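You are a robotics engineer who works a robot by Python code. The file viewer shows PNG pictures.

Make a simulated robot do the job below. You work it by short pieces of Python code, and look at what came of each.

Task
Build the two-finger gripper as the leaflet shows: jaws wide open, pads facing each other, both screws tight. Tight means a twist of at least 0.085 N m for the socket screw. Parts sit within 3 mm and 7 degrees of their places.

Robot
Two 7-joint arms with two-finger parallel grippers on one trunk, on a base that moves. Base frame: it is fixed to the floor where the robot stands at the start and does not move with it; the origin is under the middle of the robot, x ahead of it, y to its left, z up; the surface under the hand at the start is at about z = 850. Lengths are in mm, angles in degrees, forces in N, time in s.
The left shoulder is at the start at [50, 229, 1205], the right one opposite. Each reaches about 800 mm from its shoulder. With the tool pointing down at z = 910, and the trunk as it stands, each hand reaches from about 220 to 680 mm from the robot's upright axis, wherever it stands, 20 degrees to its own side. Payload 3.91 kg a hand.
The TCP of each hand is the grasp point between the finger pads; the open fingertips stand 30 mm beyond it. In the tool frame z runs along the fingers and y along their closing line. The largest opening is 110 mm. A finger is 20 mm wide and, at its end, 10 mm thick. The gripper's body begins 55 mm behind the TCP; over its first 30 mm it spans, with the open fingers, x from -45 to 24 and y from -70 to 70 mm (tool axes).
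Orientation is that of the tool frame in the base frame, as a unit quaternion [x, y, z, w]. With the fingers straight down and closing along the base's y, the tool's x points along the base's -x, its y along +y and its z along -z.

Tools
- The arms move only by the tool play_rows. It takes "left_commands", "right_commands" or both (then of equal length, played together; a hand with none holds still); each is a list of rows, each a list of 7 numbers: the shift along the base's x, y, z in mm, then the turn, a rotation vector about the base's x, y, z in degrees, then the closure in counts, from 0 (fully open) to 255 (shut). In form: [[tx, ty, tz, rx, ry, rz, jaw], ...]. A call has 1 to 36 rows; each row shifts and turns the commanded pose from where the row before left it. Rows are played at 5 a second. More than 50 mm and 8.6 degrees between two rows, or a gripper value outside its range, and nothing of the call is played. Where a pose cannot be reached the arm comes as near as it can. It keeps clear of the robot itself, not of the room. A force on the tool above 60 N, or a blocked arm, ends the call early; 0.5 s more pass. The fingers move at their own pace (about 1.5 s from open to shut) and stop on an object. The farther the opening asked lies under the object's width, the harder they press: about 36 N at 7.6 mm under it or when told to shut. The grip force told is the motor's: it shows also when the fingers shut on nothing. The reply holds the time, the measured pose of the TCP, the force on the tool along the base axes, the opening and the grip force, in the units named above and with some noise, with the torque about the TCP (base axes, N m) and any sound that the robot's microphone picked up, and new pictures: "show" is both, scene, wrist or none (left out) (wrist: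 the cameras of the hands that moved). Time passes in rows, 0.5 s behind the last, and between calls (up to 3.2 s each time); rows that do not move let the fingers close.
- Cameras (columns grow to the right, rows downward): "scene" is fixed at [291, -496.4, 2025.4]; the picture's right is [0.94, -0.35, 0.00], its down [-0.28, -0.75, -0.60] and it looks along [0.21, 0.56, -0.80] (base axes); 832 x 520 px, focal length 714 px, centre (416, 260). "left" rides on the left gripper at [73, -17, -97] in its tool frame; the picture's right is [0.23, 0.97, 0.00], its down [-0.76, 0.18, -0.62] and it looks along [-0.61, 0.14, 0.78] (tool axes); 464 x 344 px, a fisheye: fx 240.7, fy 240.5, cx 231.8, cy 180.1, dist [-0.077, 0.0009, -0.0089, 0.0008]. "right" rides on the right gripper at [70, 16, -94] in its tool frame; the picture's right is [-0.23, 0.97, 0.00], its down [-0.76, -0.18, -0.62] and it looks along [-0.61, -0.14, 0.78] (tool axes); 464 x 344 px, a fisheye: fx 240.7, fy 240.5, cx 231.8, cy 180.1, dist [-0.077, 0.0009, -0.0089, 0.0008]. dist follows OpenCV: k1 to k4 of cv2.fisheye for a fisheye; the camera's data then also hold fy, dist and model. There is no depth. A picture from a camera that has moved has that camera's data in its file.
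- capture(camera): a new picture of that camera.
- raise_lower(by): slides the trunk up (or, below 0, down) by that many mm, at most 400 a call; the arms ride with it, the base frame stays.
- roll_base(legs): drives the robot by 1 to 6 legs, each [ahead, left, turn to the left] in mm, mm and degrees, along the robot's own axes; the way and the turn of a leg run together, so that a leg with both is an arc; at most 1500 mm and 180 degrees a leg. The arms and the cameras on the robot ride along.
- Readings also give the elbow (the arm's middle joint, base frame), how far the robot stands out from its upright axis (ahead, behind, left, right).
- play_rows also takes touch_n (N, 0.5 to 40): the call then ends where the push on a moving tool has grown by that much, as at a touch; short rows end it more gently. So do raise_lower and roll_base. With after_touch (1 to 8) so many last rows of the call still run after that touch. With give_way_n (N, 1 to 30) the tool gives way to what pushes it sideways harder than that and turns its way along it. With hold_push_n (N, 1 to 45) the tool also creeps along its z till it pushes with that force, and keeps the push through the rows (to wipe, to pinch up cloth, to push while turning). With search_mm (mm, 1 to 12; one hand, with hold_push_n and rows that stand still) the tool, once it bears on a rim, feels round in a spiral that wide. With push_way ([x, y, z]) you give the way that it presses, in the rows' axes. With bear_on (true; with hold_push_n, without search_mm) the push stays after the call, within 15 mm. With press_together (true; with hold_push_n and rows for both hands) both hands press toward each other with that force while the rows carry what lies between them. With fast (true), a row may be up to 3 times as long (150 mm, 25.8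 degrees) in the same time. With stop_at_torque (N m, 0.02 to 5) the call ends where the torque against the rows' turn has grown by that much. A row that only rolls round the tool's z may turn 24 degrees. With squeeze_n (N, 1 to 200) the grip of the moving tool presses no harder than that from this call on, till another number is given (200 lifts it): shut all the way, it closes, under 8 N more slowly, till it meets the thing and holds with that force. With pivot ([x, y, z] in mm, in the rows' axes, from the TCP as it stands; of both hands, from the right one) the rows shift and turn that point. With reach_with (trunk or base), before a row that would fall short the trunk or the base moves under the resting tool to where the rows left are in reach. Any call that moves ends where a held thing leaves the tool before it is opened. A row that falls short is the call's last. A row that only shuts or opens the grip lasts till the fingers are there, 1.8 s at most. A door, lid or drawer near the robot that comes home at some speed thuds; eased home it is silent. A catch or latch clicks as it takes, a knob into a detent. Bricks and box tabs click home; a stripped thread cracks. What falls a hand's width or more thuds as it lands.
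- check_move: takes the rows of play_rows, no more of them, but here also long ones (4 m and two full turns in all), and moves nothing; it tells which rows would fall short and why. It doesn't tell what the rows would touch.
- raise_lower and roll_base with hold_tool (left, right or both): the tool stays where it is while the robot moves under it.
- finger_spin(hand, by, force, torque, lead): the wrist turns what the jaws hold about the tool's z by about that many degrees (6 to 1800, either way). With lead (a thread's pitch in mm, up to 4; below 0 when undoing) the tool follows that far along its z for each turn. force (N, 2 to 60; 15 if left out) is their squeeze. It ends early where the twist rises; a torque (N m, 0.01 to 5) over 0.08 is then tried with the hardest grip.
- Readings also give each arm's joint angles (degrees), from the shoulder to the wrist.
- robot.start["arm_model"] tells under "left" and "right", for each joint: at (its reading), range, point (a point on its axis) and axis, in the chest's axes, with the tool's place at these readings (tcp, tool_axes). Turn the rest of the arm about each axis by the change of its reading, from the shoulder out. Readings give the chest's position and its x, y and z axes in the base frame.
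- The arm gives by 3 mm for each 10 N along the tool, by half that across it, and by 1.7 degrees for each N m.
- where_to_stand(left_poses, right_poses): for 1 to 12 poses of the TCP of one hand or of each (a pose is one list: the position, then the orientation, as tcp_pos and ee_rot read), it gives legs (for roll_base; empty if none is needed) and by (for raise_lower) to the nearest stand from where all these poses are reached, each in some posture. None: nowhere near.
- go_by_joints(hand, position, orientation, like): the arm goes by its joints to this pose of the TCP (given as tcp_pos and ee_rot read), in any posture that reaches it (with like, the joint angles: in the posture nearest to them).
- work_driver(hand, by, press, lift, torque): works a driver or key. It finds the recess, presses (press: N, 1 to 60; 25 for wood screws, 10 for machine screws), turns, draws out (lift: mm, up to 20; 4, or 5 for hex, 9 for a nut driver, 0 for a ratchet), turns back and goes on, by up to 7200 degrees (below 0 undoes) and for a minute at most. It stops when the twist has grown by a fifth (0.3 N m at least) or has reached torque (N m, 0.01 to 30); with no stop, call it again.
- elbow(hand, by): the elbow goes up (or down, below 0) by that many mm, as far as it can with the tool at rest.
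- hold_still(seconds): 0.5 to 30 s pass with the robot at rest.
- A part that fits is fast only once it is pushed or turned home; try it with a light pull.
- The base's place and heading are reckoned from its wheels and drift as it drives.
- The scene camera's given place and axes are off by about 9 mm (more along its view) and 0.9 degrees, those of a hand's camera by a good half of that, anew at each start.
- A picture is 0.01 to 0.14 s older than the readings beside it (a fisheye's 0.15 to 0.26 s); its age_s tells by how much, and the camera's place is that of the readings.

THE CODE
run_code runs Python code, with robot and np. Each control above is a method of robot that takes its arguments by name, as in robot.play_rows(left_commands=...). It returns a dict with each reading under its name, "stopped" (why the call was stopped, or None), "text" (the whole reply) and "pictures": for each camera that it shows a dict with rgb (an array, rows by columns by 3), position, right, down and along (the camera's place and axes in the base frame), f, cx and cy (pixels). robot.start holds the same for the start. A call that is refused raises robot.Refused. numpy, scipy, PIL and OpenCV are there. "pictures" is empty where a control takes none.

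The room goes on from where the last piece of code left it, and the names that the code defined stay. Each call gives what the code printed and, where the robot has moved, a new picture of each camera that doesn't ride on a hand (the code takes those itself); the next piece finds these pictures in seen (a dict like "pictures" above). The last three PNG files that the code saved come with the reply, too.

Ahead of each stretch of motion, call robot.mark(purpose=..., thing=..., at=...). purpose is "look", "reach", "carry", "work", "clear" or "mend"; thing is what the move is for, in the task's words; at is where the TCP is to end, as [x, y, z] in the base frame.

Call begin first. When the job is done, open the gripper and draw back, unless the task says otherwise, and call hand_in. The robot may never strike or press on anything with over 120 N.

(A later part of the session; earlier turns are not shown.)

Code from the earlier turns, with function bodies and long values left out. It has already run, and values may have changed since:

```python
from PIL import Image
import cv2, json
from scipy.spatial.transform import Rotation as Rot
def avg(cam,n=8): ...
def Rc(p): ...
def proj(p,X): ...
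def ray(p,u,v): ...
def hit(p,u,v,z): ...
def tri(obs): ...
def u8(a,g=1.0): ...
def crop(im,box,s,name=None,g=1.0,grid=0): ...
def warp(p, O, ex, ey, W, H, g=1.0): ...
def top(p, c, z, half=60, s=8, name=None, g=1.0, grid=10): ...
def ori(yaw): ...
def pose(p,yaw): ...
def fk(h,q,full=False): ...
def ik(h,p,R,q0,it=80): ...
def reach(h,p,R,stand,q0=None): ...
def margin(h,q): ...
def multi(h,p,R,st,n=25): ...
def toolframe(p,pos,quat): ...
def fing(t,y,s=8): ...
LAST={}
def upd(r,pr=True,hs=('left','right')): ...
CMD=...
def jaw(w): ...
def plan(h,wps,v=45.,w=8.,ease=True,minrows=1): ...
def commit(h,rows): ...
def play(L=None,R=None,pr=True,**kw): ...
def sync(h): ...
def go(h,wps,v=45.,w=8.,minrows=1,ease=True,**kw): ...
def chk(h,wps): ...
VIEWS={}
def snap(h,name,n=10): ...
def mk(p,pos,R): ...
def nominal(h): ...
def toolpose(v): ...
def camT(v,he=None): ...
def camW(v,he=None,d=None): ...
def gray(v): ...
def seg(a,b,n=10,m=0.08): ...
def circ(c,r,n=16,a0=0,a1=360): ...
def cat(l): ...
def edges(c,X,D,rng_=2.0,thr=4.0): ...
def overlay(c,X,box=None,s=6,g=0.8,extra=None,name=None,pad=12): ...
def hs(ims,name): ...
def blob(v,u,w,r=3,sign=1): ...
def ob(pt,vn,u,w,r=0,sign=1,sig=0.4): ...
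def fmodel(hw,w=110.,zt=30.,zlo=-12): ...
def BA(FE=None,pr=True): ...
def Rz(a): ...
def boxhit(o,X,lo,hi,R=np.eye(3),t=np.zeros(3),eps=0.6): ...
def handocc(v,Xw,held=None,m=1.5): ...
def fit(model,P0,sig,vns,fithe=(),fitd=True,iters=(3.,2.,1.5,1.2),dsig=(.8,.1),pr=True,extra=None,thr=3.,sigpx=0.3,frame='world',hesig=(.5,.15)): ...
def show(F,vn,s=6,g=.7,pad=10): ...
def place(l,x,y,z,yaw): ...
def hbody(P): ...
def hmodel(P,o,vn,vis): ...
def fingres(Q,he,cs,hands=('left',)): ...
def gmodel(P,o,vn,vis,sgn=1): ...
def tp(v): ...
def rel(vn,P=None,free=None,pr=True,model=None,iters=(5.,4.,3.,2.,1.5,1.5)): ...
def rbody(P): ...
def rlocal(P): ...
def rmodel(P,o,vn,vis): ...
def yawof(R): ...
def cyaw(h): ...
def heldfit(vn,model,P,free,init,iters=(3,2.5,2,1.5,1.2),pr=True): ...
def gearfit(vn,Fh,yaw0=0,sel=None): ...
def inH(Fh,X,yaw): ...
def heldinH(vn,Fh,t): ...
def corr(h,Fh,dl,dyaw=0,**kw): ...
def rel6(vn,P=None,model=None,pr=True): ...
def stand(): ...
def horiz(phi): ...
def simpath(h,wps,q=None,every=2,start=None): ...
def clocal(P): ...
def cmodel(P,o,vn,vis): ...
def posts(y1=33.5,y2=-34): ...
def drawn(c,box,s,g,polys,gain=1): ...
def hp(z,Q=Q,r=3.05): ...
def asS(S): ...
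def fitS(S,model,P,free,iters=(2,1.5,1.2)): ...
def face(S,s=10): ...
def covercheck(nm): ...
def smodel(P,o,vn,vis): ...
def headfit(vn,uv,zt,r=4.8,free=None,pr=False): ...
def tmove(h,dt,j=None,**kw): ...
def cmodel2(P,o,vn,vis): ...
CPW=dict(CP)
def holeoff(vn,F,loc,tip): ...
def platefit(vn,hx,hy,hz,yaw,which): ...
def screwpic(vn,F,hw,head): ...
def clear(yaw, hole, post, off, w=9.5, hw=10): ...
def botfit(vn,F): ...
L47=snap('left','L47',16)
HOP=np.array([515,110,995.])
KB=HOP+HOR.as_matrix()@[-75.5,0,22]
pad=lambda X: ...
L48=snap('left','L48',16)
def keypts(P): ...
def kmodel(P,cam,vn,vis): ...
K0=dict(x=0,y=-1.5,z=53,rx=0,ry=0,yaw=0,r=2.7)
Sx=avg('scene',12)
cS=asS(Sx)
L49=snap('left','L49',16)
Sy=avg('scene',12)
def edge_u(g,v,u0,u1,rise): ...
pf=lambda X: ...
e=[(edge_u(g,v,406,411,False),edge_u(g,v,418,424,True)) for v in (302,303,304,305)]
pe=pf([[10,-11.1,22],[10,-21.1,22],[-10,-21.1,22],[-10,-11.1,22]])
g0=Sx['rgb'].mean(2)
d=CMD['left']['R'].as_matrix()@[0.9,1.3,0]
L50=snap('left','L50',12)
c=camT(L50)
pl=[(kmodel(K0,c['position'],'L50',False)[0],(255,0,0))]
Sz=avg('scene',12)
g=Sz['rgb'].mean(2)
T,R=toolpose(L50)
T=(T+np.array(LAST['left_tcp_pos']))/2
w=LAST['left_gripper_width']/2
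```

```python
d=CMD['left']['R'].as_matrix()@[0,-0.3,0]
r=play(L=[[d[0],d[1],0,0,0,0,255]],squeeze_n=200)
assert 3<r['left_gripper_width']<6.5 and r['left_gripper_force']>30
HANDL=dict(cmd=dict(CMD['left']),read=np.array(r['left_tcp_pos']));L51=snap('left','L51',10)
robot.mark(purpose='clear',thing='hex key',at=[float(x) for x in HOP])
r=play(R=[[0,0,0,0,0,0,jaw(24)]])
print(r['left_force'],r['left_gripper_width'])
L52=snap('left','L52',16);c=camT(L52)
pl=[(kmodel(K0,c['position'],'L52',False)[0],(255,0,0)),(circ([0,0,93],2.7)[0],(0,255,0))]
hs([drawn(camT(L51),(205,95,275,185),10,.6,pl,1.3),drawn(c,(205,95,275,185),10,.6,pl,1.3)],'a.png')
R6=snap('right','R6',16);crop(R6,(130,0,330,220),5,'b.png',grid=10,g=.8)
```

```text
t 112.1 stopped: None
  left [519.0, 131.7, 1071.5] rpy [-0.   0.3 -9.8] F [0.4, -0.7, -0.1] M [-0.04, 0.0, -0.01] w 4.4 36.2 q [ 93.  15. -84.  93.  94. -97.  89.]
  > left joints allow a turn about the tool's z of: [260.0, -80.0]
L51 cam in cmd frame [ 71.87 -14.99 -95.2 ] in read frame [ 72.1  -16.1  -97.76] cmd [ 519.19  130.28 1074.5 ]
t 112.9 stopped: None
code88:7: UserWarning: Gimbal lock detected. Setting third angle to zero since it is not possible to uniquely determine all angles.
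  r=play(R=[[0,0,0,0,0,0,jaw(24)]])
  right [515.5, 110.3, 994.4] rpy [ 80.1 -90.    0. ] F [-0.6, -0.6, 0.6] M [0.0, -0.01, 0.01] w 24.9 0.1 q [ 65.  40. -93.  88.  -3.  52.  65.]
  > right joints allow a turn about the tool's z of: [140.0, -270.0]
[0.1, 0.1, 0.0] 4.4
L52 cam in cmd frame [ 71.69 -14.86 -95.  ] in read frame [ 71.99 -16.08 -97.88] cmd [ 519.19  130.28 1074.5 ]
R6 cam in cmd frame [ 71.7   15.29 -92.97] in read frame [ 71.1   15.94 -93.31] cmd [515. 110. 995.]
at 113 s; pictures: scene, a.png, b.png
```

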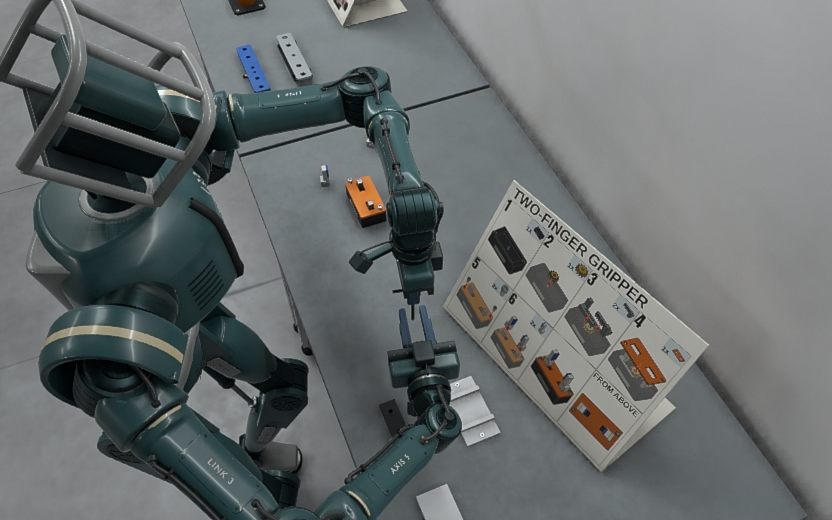

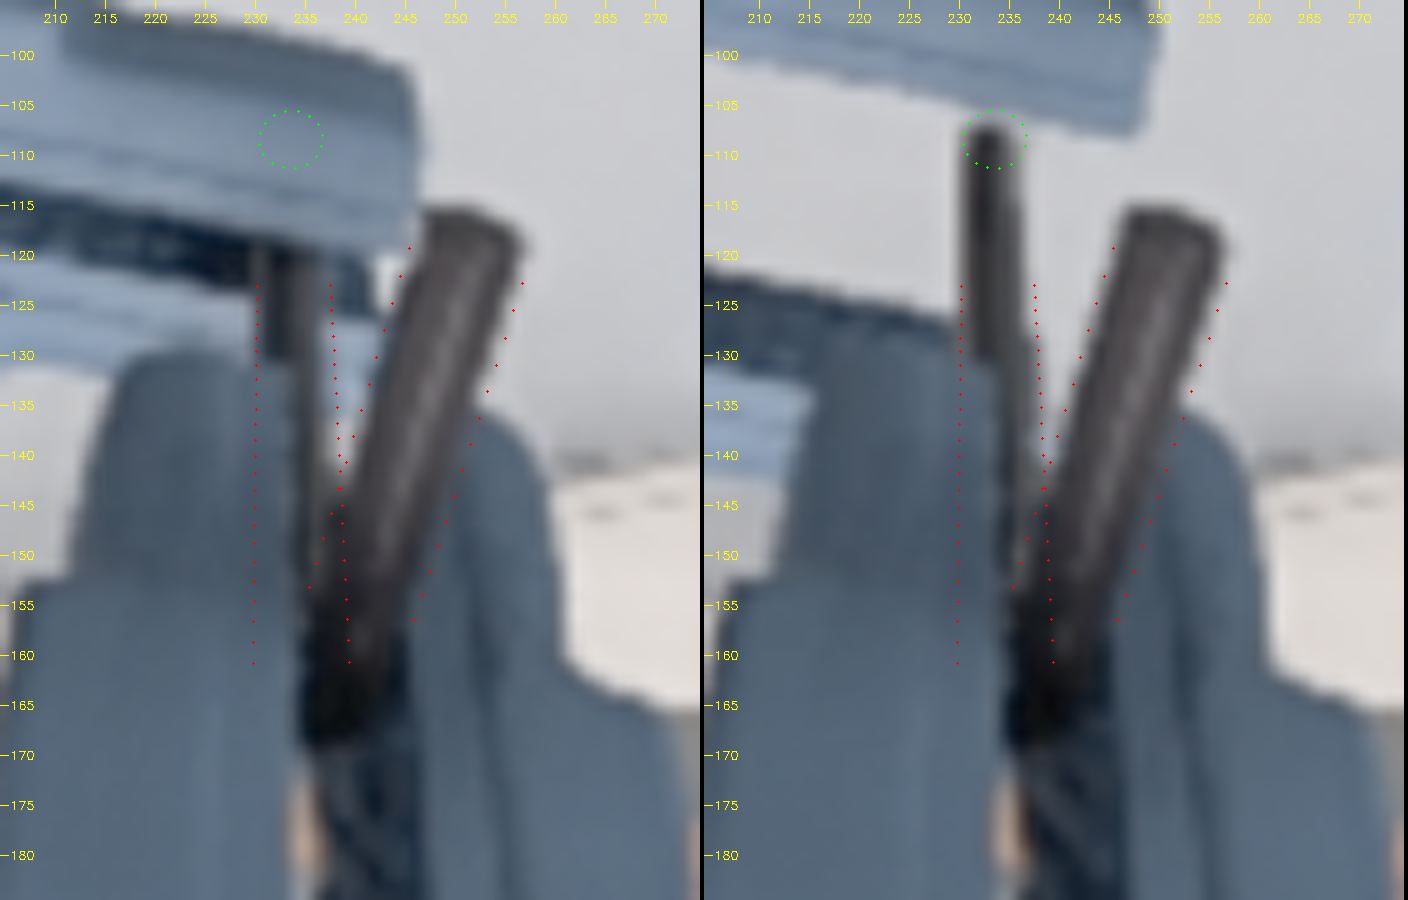

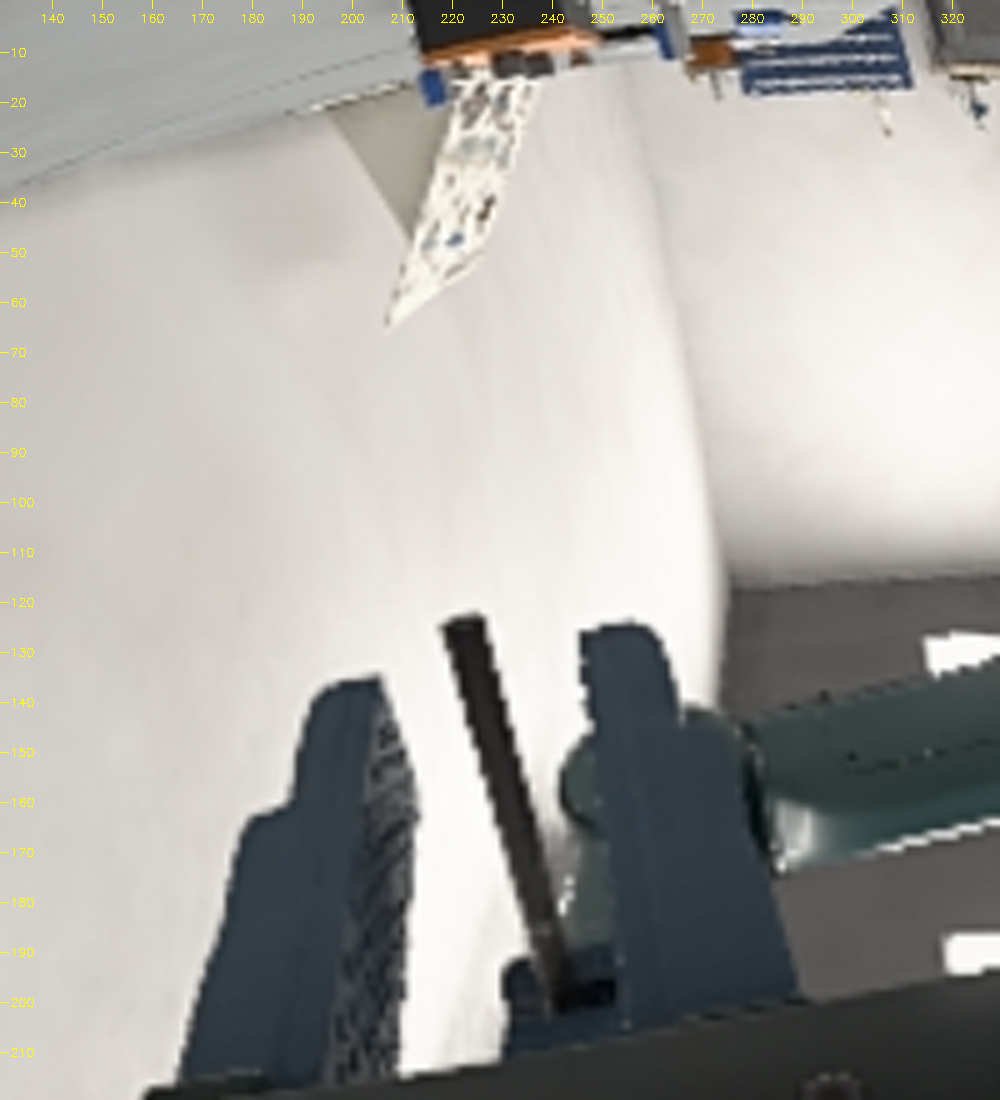

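```python
import warnings;warnings.filterwarnings('ignore')
c=camT(L52);T,R=toolpose(L52)
print('tip',tri([(camW(L52),233,109.2),(camW(R6),221.8,124.5)]),T)
tipw=tri([(camW(L52),233,109.2),(camW(R6),221.8,124.5)])[0];print(R.T@(tipw-T))
hB=np.array([550.8,513.4,885])+Rz(2.3)@[17,-48.1,0];hA=np.array([550.8,513.4,885])+Rz(2.3)@[-17,48.1,0];print(hA,hB)
robot.mark(purpose='carry',thing='hex key',at=[float(hB[0]),float(hB[1]),995])
p=CMD['left']['p']
go('left',[(p+[7,40,0],None,None),(hB+[-6,-50,135],None,None),(hB+[-0.5,-0.5,122],None,None),(hB+[-0.5,-0.5,112.5],None,None)],v=38)
L53=snap('left','L53',16);KHELD=[([-3.5,-3.5,0],[3.5,3.5,94]),([0,-3.5,-3],[35,3.5,4])];L53['held']=KHELD;L53['cocc']=L47['cocc']
CPW.update(x=550.8,y=513.4,z=885,yaw=2.3)
F53=rel('L53',CPW,model=cmodel2)
hs([show(F53,'L53',8,pad=20)],'a.png')
```

```text
tip (array([521.46, 133.76, 977.44]), [np.float64(0.43734423336184036), np.float64(0.43734423336201694)]) [ 521.12  133.71 1071.53]
[-0.73 -0.13 94.08]
[531.88 560.78 885.  ] [569.72 466.02 885.  ]
t 115.5 stopped: None
  left [569.3, 468.2, 995.0] rpy [ 0.1  0.4 -9.8] F [0.1, 0.3, -0.1] M [0.03, -0.03, -0.02] w 4.4 36.2 q [ 82.  77. -85. 122.  87. -88.  54.]
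  > left joints allow a turn about the tool's z of: [220.0, -110.0]
L53 cam in cmd frame [ 73.06 -15.34 -94.8 ] in read frame [ 73.35 -17.54 -96.88] cmd [569.22 465.52 997.5 ]
{'x': '550.77±0.07', 'y': '514.99±0.07', 'z': '884.52±0.22', 'yaw': '2.07±0.10'}
  L53 94 med 0.11 rms 0.21 None
at 116 s; pictures: scene, a.png
```

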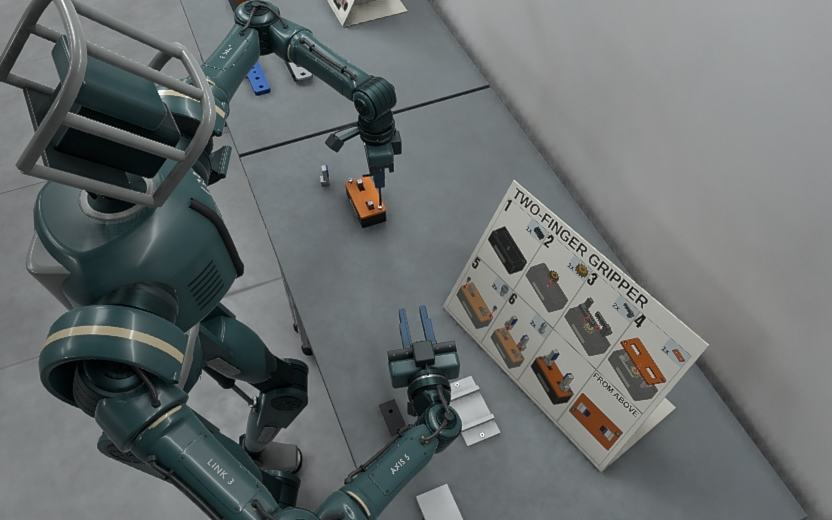

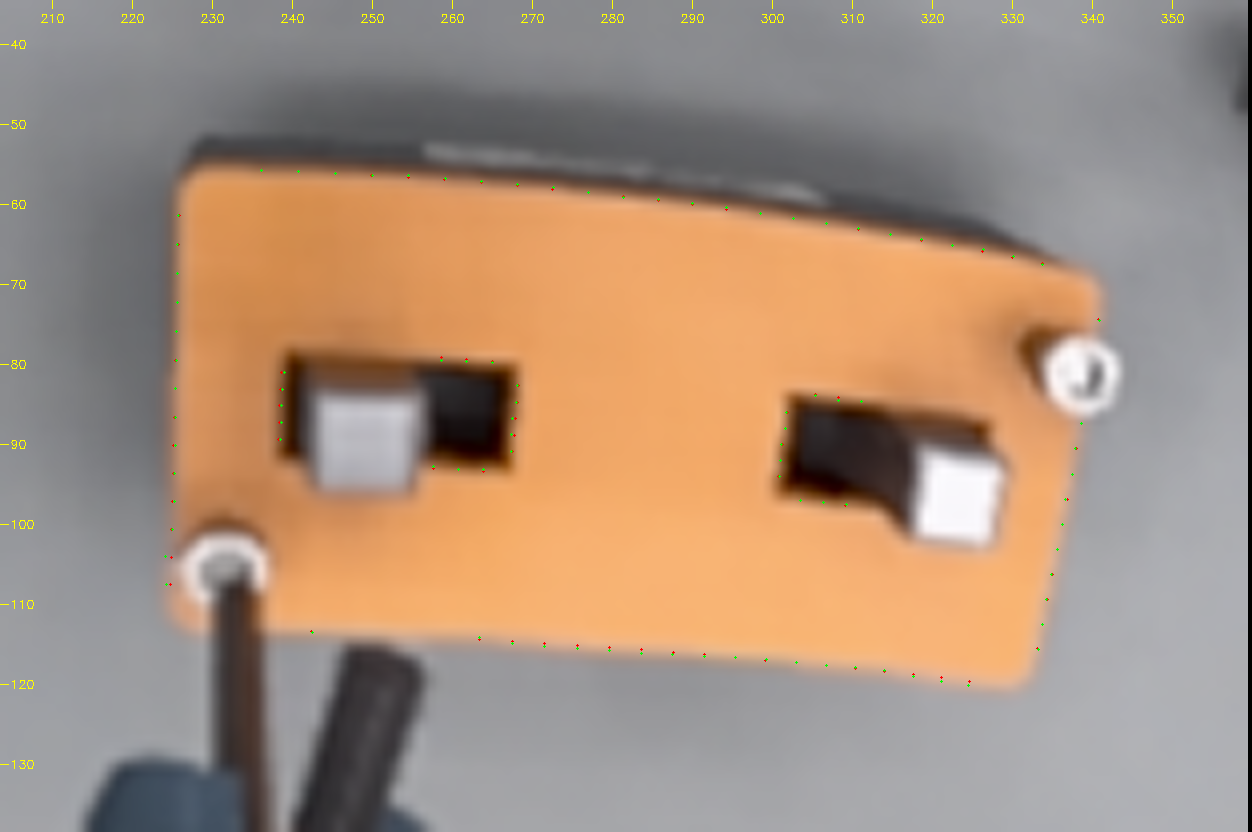

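```python
KT=np.array([-0.7,-0.2,94.0])
def keyoff(vn,F,loc,hz):
    hw,t,d=holeoff(vn,F,loc,KT);hw=hw+[0,0,hz];print('head',hw,'tip',t,'d',hw-t,'head px',proj(F['cs'][vn],hw));return hw-t
d=keyoff('L53',F53,(17,-48.1),10.5)
print(hit(F53['cs']['L53'],231.7,105.4,F53['P']['z']+10.5))
def headh(vn,F,loc,uv):
    c=F['cs'][vn];Q=F['P'];hw=np.array([Q[k] for k in'xyz'])+Rz(Q['yaw'])@[loc[0],loc[1],0]
    m=lambda P,o,vn,vis: circ(hw+[P['dx'],P['dy'],P['h']],4.75,28)
    zs=np.arange(2,16,.1);h0=zs[np.argmin([np.linalg.norm(proj(c,hw+[0,0,z])-uv) for z in zs])]
    Fh=fit(m,dict(dx=0,dy=0,h=h0),dict(dx=.15,dy=.15,h=3),[vn],fitd=False,iters=(1.5,1.2),pr=False,thr=8);return h0,{k:round(v,2) for k,v in Fh['P'].items()}
print('A height',headh('L53',F53,(-17,48.1),(338.7,81.3)))
```

```text
head [569.5  467.54 895.02] tip [569.83 468.89 900.25] d [-0.33 -1.35 -5.23] head px [231.59 106.2 ]
[568.73 467.58 895.02]
A height (np.float64(9.800000000000008), {'dx': np.float64(0.06), 'dy': np.float64(-0.03), 'h': np.float64(10.32)})
at 116 s; pictures: none, as the robot has not moved
```

```python
play(L=[[-0.6,-1.2,0,0,0,0,255]],pr=False)
robot.mark(purpose='work',thing='second screw',at=[568.7,466.5,984])
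r=upd(robot.work_driver(hand='left',by=720,press=12,lift=5,torque=0.2),hs=('left',));sync('left')
L54=snap('left','L54',16);L54['held']=KHELD;L54['cocc']=L47['cocc']
R7=snap('right','R7',16)
hs([crop(L54,(130,20,380,200),6,grid=10,g=.8)],'a.png');hs([crop(R6,(205,0,255,30),14,grid=10,g=.7),crop(R7,(205,0,255,30),14,grid=10,g=.7)],'b.png')
```

```text
t 172.9 stopped: None
  left [569.2, 468.5, 997.8] rpy [  0.5   1.9 163.8] F [0.3, -0.2, -0.2] M [0.01, -0.01, 0.01] w 4.4 35.5 q [  60.   78.  -61.  123.   83.  -91. -133.]
  > turned: 353.0
L54 cam in cmd frame [ 73.09 -16.65 -97.76] in read frame [ 73.09 -16.65 -97.76] cmd [569.2 468.5 997.8]
R7 cam in cmd frame [ 71.4   15.47 -93.1 ] in read frame [ 71.19  16.05 -93.23] cmd [515. 110. 995.]
at 173 s; pictures: scene, a.png, b.png
```

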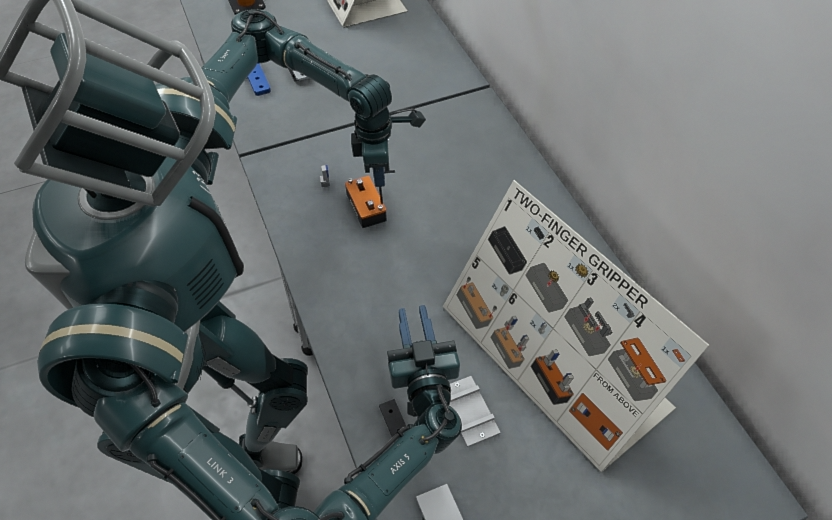

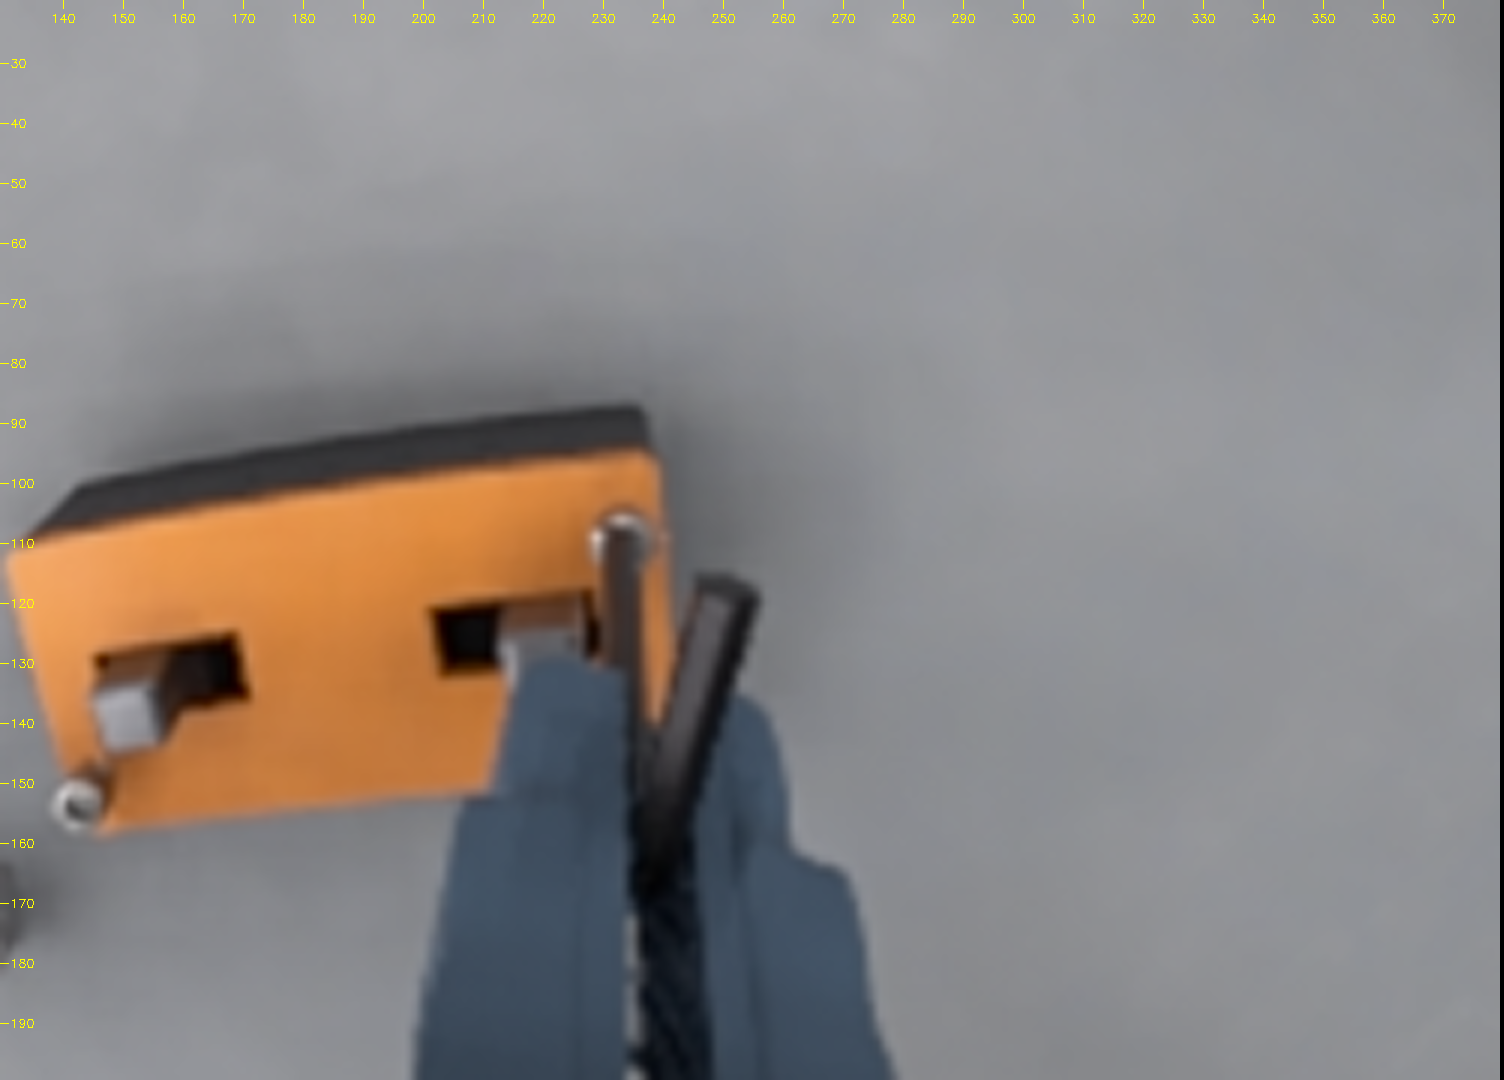

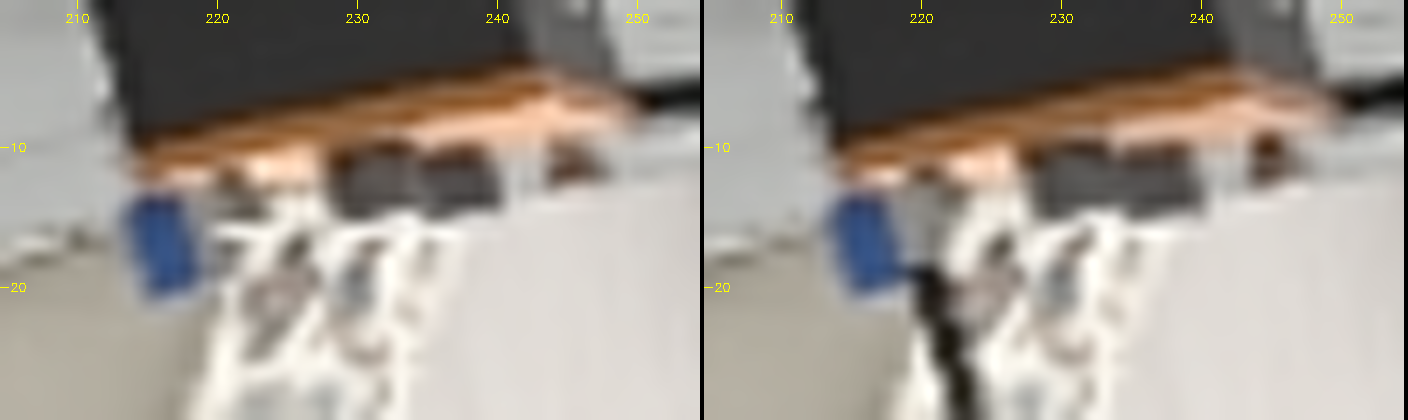

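```python
print(r['text'][-600:])
F54=rel('L54',CPW,model=cmodel2)
d=keyoff('L54',F54,(17,-48.1),10)
print('B',headh('L54',F54,(17,-48.1),(233.3,109.3)),'A',headh('L54',F54,(-17,48.1),(142.3,153.5)))
Q=F54['P'];c=F54['cs']['L54'];hw=np.array([Q[k] for k in'xyz'])+Rz(Q['yaw'])@[17,-48.1,0]
pl=[(circ(hw+[0,0,10.5],4.8,30)[0],(0,255,0)),(circ(hw+[0,0,6],4.8,30)[0],(255,0,0))]
hs([drawn(c,(220,95,248,125),24,.8,pl),drawn(c,(220,95,248,125),24,.8,[])],'a.png')
Sa=avg('scene',16);hs([crop(Sz,(365,192,395,222),20,g=.8,grid=5),crop(Sa,(365,192,395,222),20,g=.8,grid=5)],'b.png')
print(blob(Sz,380.5,206,3),blob(Sa,380.5,206,3),blob(Sz,350.3,179.5,3),blob(Sa,350.3,179.5,3))
```

```text
, -132.8]
left_elbow: [415.5, 731.7, 1175.2]
right_tcp_pos: [515.3, 110.2, 994.7]
right_ee_rot: [-0.456, 0.541, 0.453, 0.542]
right_force: [0.1, -0.3, -0.6]
right_moment: [-0.04, 0.0, 0.02]
right_gripper_width: 24.9
right_gripper_force: 0.1
right_joint angles: [64.7, 40.3, -92.7, 87.3, -3.2, 51.9, 64.8]
right_elbow: [234.0, -206.2, 1102.6]
trunk travel left (down, up): [-425.0, 78.0]
robot x, y, heading: [115.9, 274.0, -20.2]
stands out: [517.0, 295.0, 594.0, 478.0]
chest position: [114.2, 278.0, 1209.9]
chest axes: [[0.9408, -0.3389, 0.0], [0.3389, 0.9408, 0.0], [0.0, 0.0, 1.0]]
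turned: 353.0
{'x': '547.28±0.13', 'y': '512.13±0.10', 'z': '887.57±0.29', 'yaw': '2.39±0.12'}
  L54 78 med 0.20 rms 0.27 None
head [566.27 464.78 897.57] tip [570.24 465.53 904.01] d [-3.97 -0.74 -6.45] head px [234.03 110.37]
B (np.float64(7.000000000000004), {'dx': np.float64(0.01), 'dy': np.float64(0.06), 'h': np.float64(6.78)}) A (np.float64(9.600000000000007), {'dx': np.float64(-0.04), 'dy': np.float64(-0.05), 'h': np.float64(9.49)})
(np.float64(379.4901349316985), np.float64(206.46295360765356)) (np.float64(379.7362532504826), np.float64(206.50656677249017)) (np.float64(349.4726079724966), np.float64(179.71082788861744)) (np.float64(350.1640902732325), np.float64(179.66110319690964))
at 173 s; pictures: a.png, b.png
```

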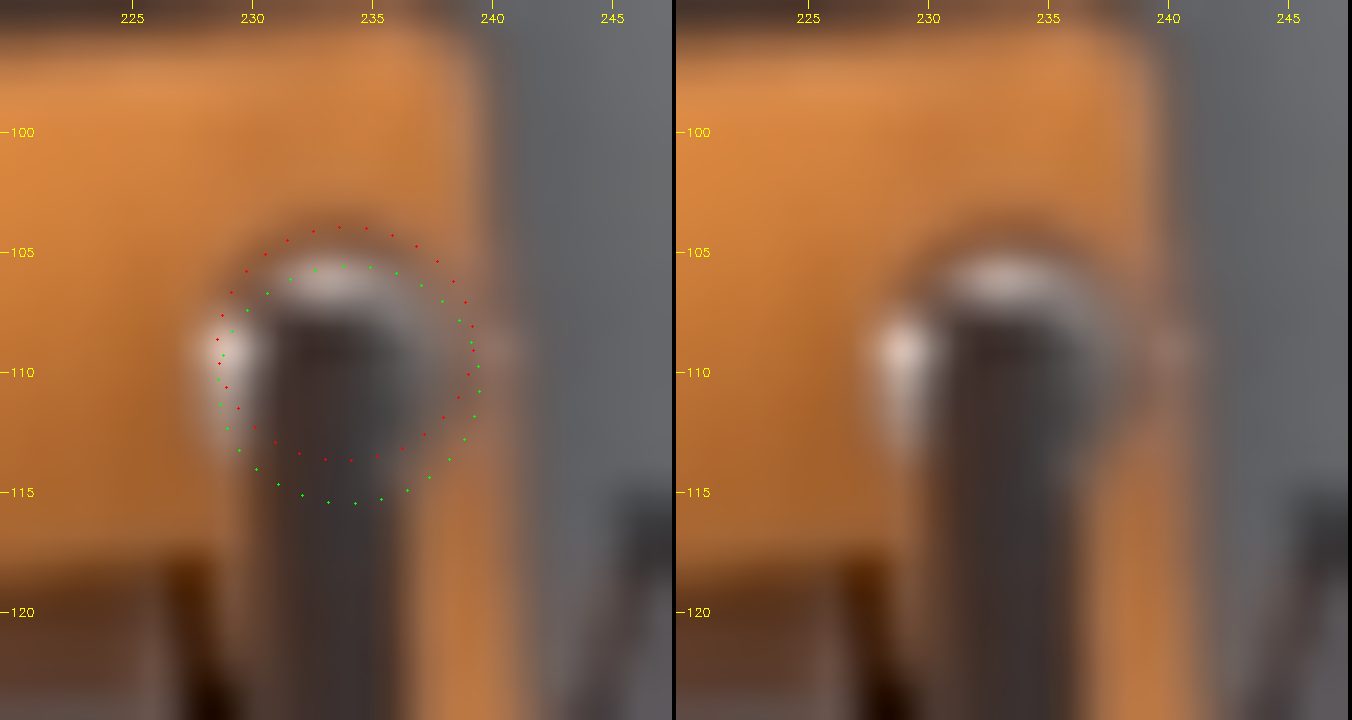

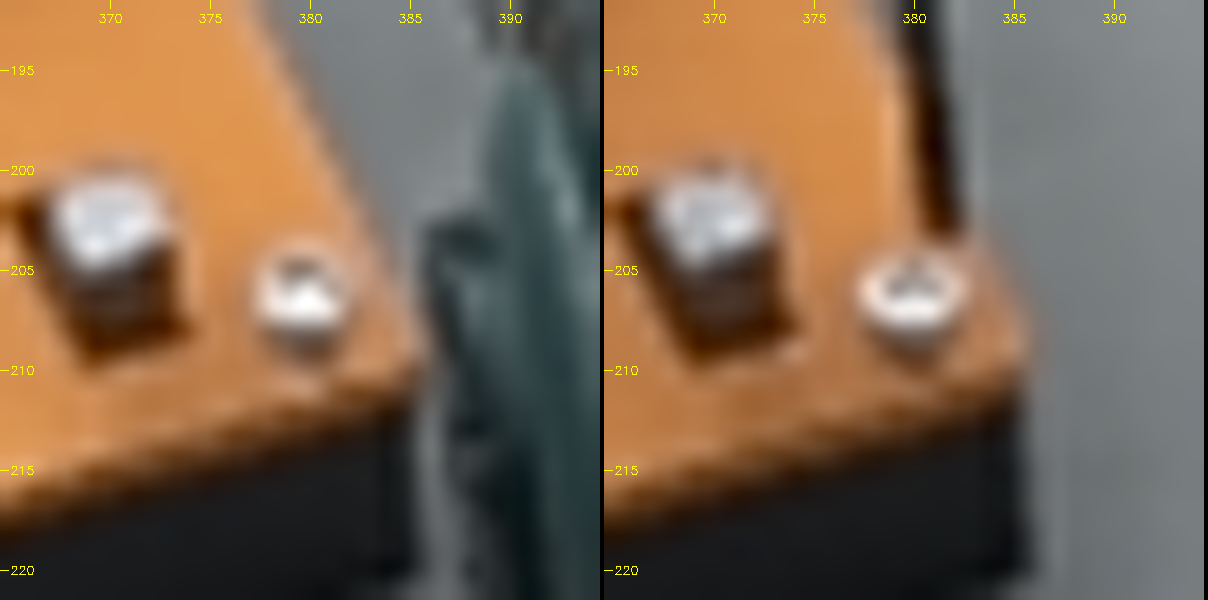

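```python
def rewind(target,yaw_back=180.):
    c=CMD['left'];y0=cyaw('left');Rv=ori(y0);rv=np.degrees((Rv*c['R'].inv()).as_rotvec());d=np.array(target,float)-c['p']
    n=int(np.ceil(abs(yaw_back)/23.));rows=[[*map(float,d),*map(float,rv),255]]+[[0,0,0,0,0,yaw_back/n,255]]*n
    return play(L=rows)
def keyview(nm,loc,hz):
    v=snap('left',nm,16);v['held']=KHELD;v['cocc']=L47['cocc']
    F=rel(nm,CPW,model=cmodel2);d=keyoff(nm,F,loc,hz);Q=F['P'];c=F['cs'][nm]
    hw=np.array([Q[k] for k in'xyz'])+Rz(Q['yaw'])@[loc[0],loc[1],0];u,w=proj(c,hw+[0,0,hz]).astype(int);T,R=toolpose(v)
    pl=[(circ(hw+[0,0,10.5],4.8,30)[0],(0,255,0)),(circ(hw+[0,0,6],4.8,30)[0],(255,0,0)),(circ(KT,2.5,16)[0]@R.T+T,(0,255,255))]
    hs([drawn(c,(u-13,w-13,u+13,w+14),22,.8,pl),show(F,nm,6,pad=14)],'a.png');return F,d
rewind([569.4,467.2,996])
F55,d=keyview('L55',(17,-48.1),9.5)
```

```text
t 175.2 stopped: None
  left [569.6, 466.8, 994.4] rpy [  0.1   0.2 -16.4] F [0.6, -0.2, 0.3] M [0.0, 0.0, 0.02] w 4.4 36.1 q [ 54.  75. -55. 122.  82. -94.  47.]
  > left joints allow a turn about the tool's z of: [220.0, -120.0]
L55 cam in cmd frame [ 73.08 -19.07 -96.9 ] in read frame [ 73.73 -18.89 -98.21] cmd [569.4 467.2 996. ]
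{'x': '550.71±0.07', 'y': '512.97±0.06', 'z': '885.84±0.22', 'yaw': '2.50±0.09'}
  L55 92 med 0.10 rms 0.17 None
head [569.79 465.66 895.34] tip [570.12 465.83 901.19] d [-0.33 -0.17 -5.86] head px [232.89 106.03]
at 175 s; pictures: scene, a.png
```

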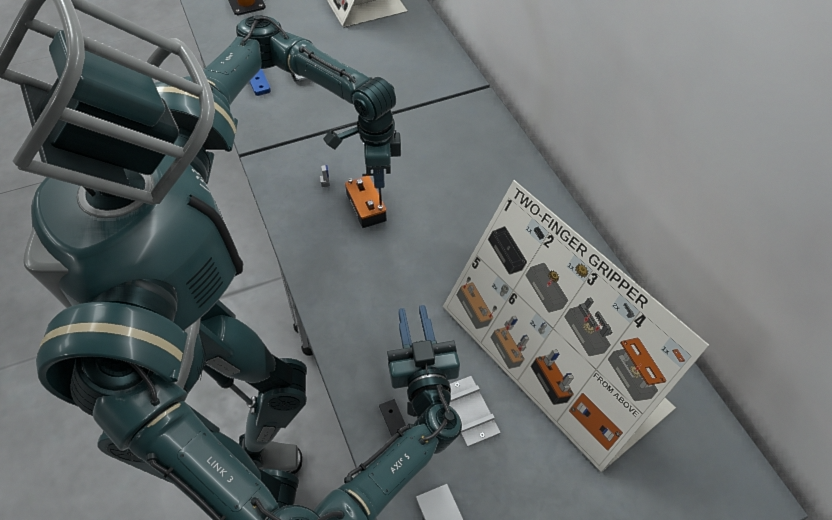

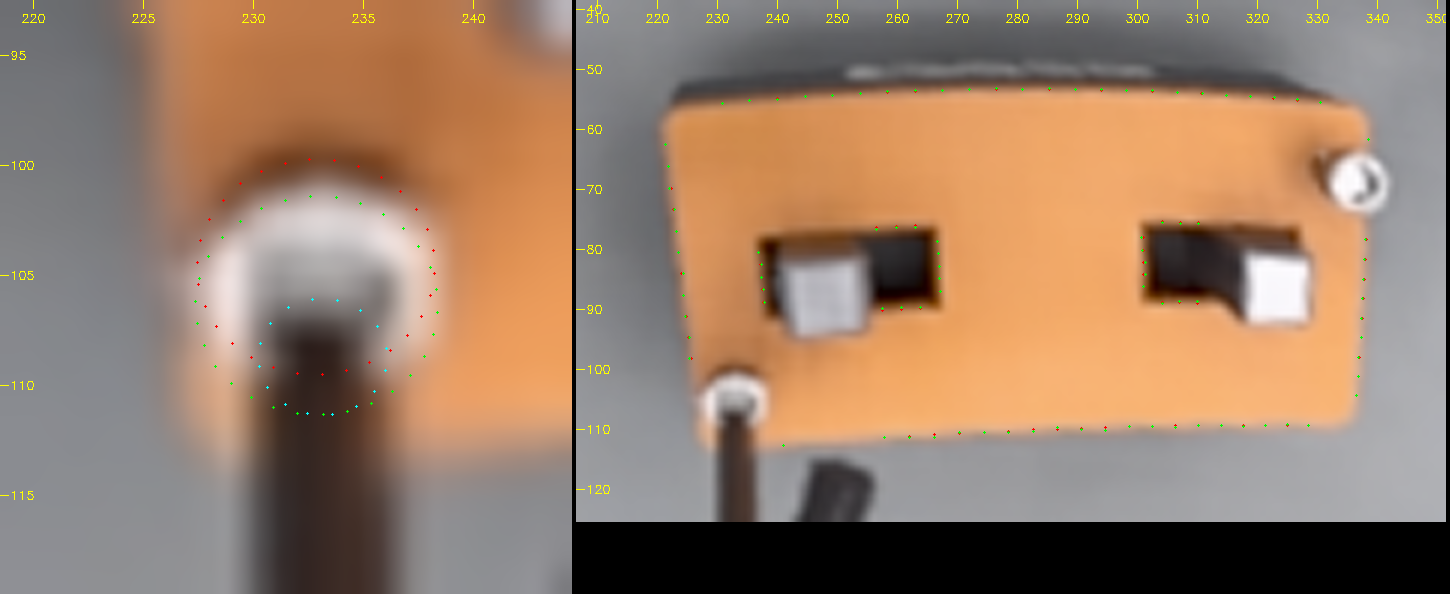

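```python
import inspect
robot.mark(purpose='work',thing='socket screw',at=[569.4,467.2,984])
r=robot.work_driver(hand='left',by=2000,press=10,lift=5,torque=0.2);upd(r,hs=['left']);sync('left');print(cyaw('left'))
```

```text
t 217.3 stopped: the bit has found no recess
  left [570.0, 465.3, 989.7] rpy [-0.8  3.2  3.2] F [1.2, 0.5, 5.9] M [0.04, -0.06, 0.02] w 4.4 36.4 q [ 49.  73. -50. 119.  84. -96.  65.]
  > turned: 0.0
  > stopped: the bit has found no recess
3.234263335393365
at 217 s; pictures: scene
```

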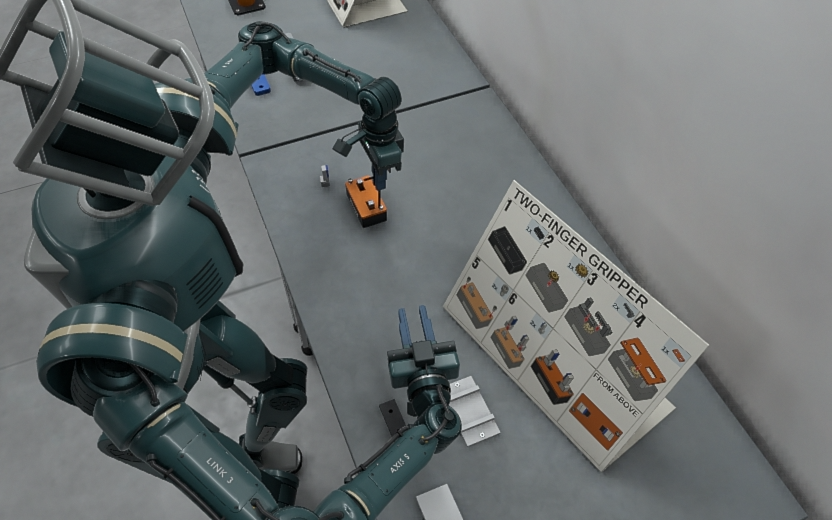

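```python
F,d=keyview('L56',(17,-48.1),9.5)
print(LAST['text'])
v=VIEWS['L56'];Image.fromarray(cv2.resize(u8(v['rgb'],.8),None,fx=2,fy=2,interpolation=cv2.INTER_CUBIC)).save('b.png')
```

```text
L56 cam in cmd frame [ 73.48 -16.56 -97.58] in read frame [ 73.48 -16.56 -97.58] cmd [570.  465.3 989.7]
{'x': '551.75±0.07', 'y': '514.34±0.08', 'z': '885.26±0.22', 'yaw': '2.80±0.10'}
  L56 92 med 0.11 rms 0.18 None
head [571.08 467.13 894.76] tip [565.78 464.96 895.79] d [ 5.3   2.18 -1.03] head px [233.8  114.46]
time_s: 217.3
left_tcp_pos: [570.0, 465.3, 989.7]
left_ee_rot: [-0.028, 0.999, -0.008, -0.028]
left_force: [1.2, 0.5, 5.9]
left_mean force: [-0.24, 0.4, 4.44]
left_moment: [0.04, -0.06, 0.02]
left_gripper_width: 4.4
left_gripper_force: 36.4
left_joint angles: [49.0, 73.3, -49.8, 119.1, 84.1, -96.2, 64.8]
left_elbow: [420.3, 723.2, 1156.0]
right_tcp_pos: [514.4, 110.4, 995.0]
right_ee_rot: [-0.456, 0.541, 0.454, 0.541]
right_force: [0.3, -0.3, -0.3]
right_mean force: [0.05, 0.05, 0.05]
right_moment: [0.01, 0.02, -0.04]
right_gripper_width: 24.9
right_gripper_force: 0.0
right_joint angles: [64.4, 40.2, -92.7, 87.0, -3.2, 52.0, 64.6]
right_elbow: [234.2, -204.1, 1101.3]
trunk travel left (down, up): [-432.0, 71.0]
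robot x, y, heading: [115.9, 274.0, -20.2]
stands out: [517.0, 295.0, 590.0, 478.0]
chest position: [113.2, 276.9, 1211.6]
chest axes: [[0.9408, -0.3389, 0.0004], [0.3389, 0.9408, 0.0003], [-0.0005, -0.0002, 1.0]]
turned: 0.0
stopped: the bit has found no recess
at 217 s; pictures: a.png, b.png
```

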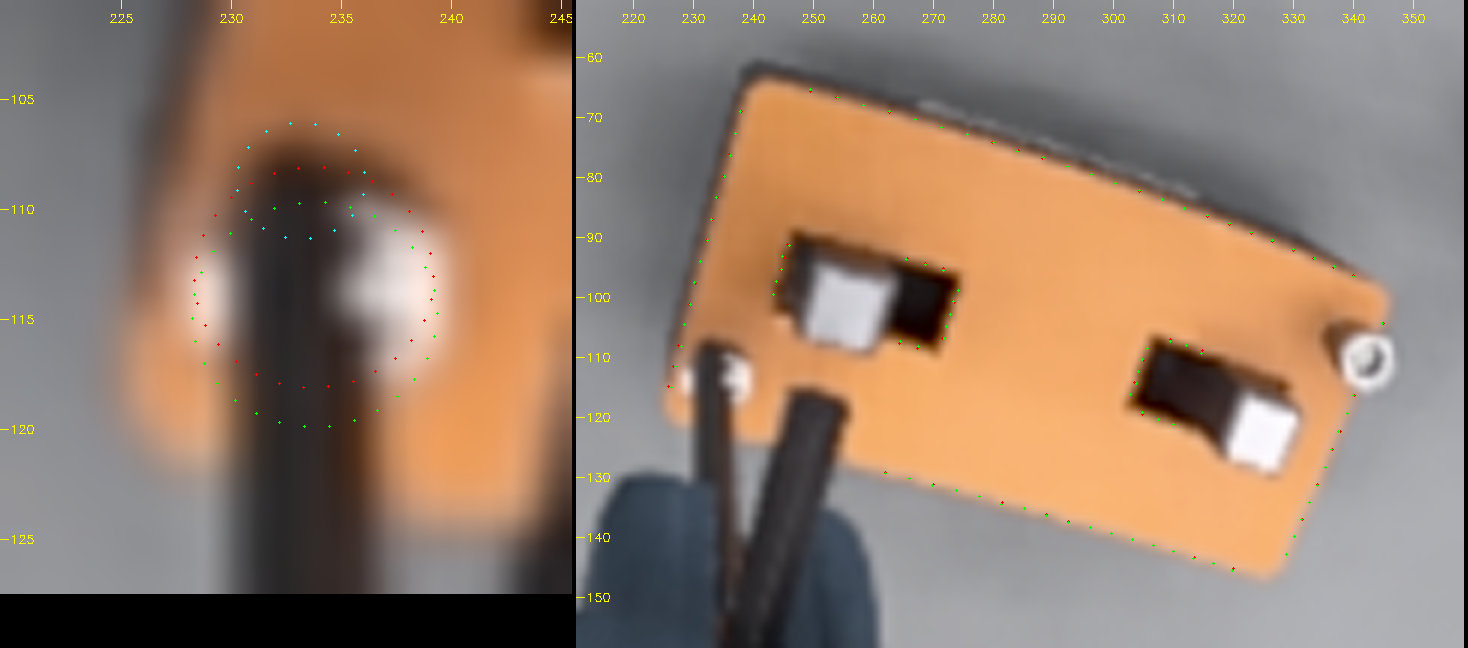

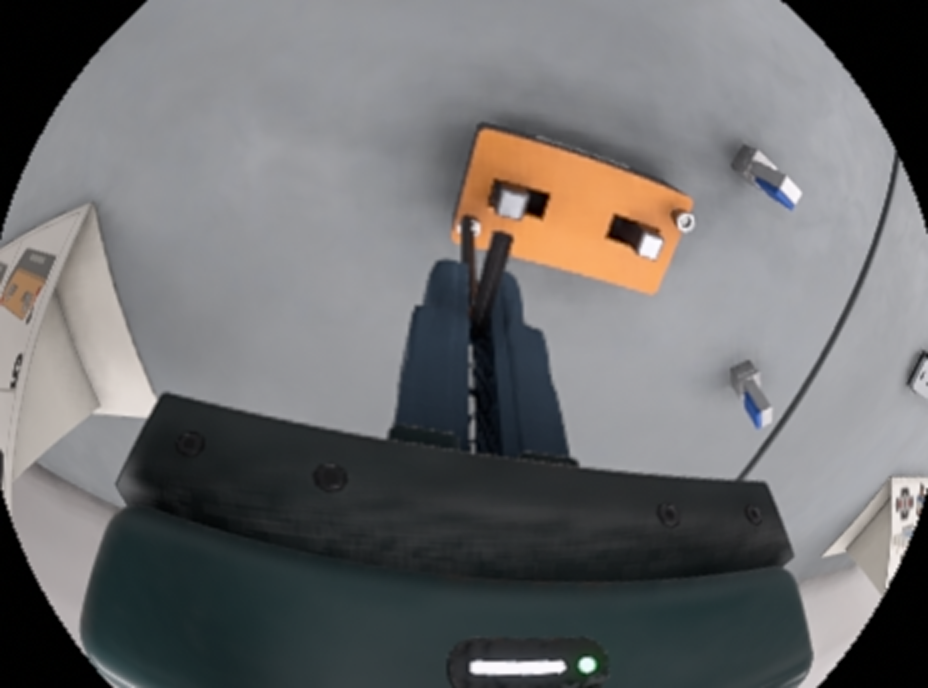

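```python
print([k for k in VIEWS][-10:])
ims=[crop(VIEWS[k],(215,95,275,175),6,g=.6,grid=5) for k in [k for k in VIEWS if k.startswith('L')][-4:]]
hs(ims,'a.png')
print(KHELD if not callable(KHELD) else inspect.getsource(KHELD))
for k in [k for k in VIEWS if k.startswith('L')][-4:]: print(k,VIEWS[k]['st']['left_tcp_pos'],VIEWS[k]['st']['time_s'])
```

```text
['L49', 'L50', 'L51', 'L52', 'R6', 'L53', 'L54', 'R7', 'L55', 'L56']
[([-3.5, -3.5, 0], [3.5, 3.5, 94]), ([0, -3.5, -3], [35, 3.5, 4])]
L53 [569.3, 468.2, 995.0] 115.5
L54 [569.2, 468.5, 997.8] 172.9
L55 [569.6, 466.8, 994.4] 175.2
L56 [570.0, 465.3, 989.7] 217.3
at 217 s; pictures: a.png
```

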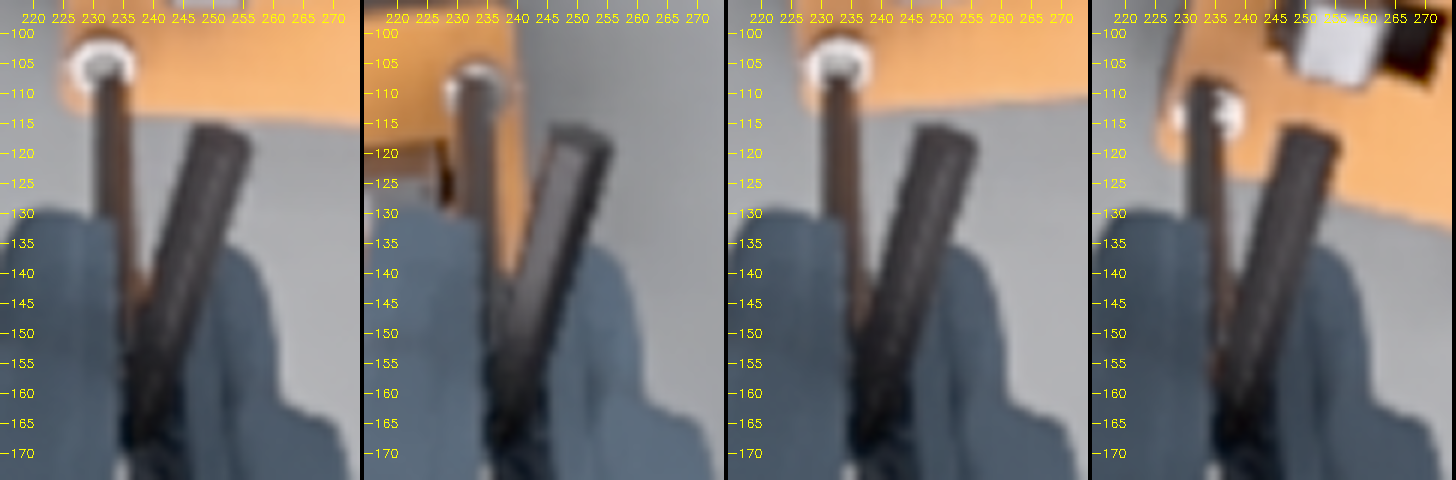

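```python
def tipnow():
    c=CMD['left'];return c['p']+c['R'].apply(KT)
def tiprows(dtip,dyaw,n,upright=False,first=None):
    """rows that move the tip by dtip and turn about the vertical by dyaw (about the tip)"""
    c=CMD['left'];p0=c['p'].copy();R0=c['R'];t=p0+R0.apply(KT);rows=[];y0=cyaw('left')
    if first is not None:
        t=t+first;R1=ori(y0) if upright else R0;p1=t-R1.apply(KT)
        rows.append([*map(float,p1-p0),*map(float,np.degrees((R1*R0.inv()).as_rotvec())),255]);p0,R0=p1,R1
    for i in range(n):
        t=t+np.array(dtip,float)/n;R1=Rot.from_euler('z',dyaw/n,degrees=True)*R0;p1=t-R1.apply(KT)
        rows.append([*map(float,p1-p0),*map(float,np.degrees((R1*R0.inv()).as_rotvec())),255]);p0,R0=p1,R1
    return rows
print(tipnow())
robot.mark(purpose='mend',thing='socket screw',at=[570.8,467.6,992.5])
rows=[[0,0,3.5,0,0,0,255]];commit('left',rows)
tgt=np.array([570.8,467.0,898.5]);r2=tiprows([0,0,0],95,5,True,first=tgt-tipnow())
CMD['left']['p']=CMD['left']['p']-[0,0,3.5]
print(np.round(rows+r2,2))
try:
    print(robot.check_move(left_commands=rows+r2)['text'])
except Exception as e: print(e)
```

```text
[565.49 463.49 895.82]
[[  0.     0.     3.5    0.     0.     0.   255.  ]
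 [  0.09   1.86  -0.7    1.01  -3.18   0.02 255.  ]
 [ -0.01  -0.24   0.     0.     0.    19.   255.  ]
 [  0.07  -0.23   0.     0.     0.    19.   255.  ]
 [  0.14  -0.2    0.     0.     0.    19.   255.  ]
 [  0.19  -0.14   0.     0.     0.    19.   255.  ]
 [  0.23  -0.07   0.     0.     0.    19.   255.  ]]
every row is in reach
at 217 s; pictures: scene
```

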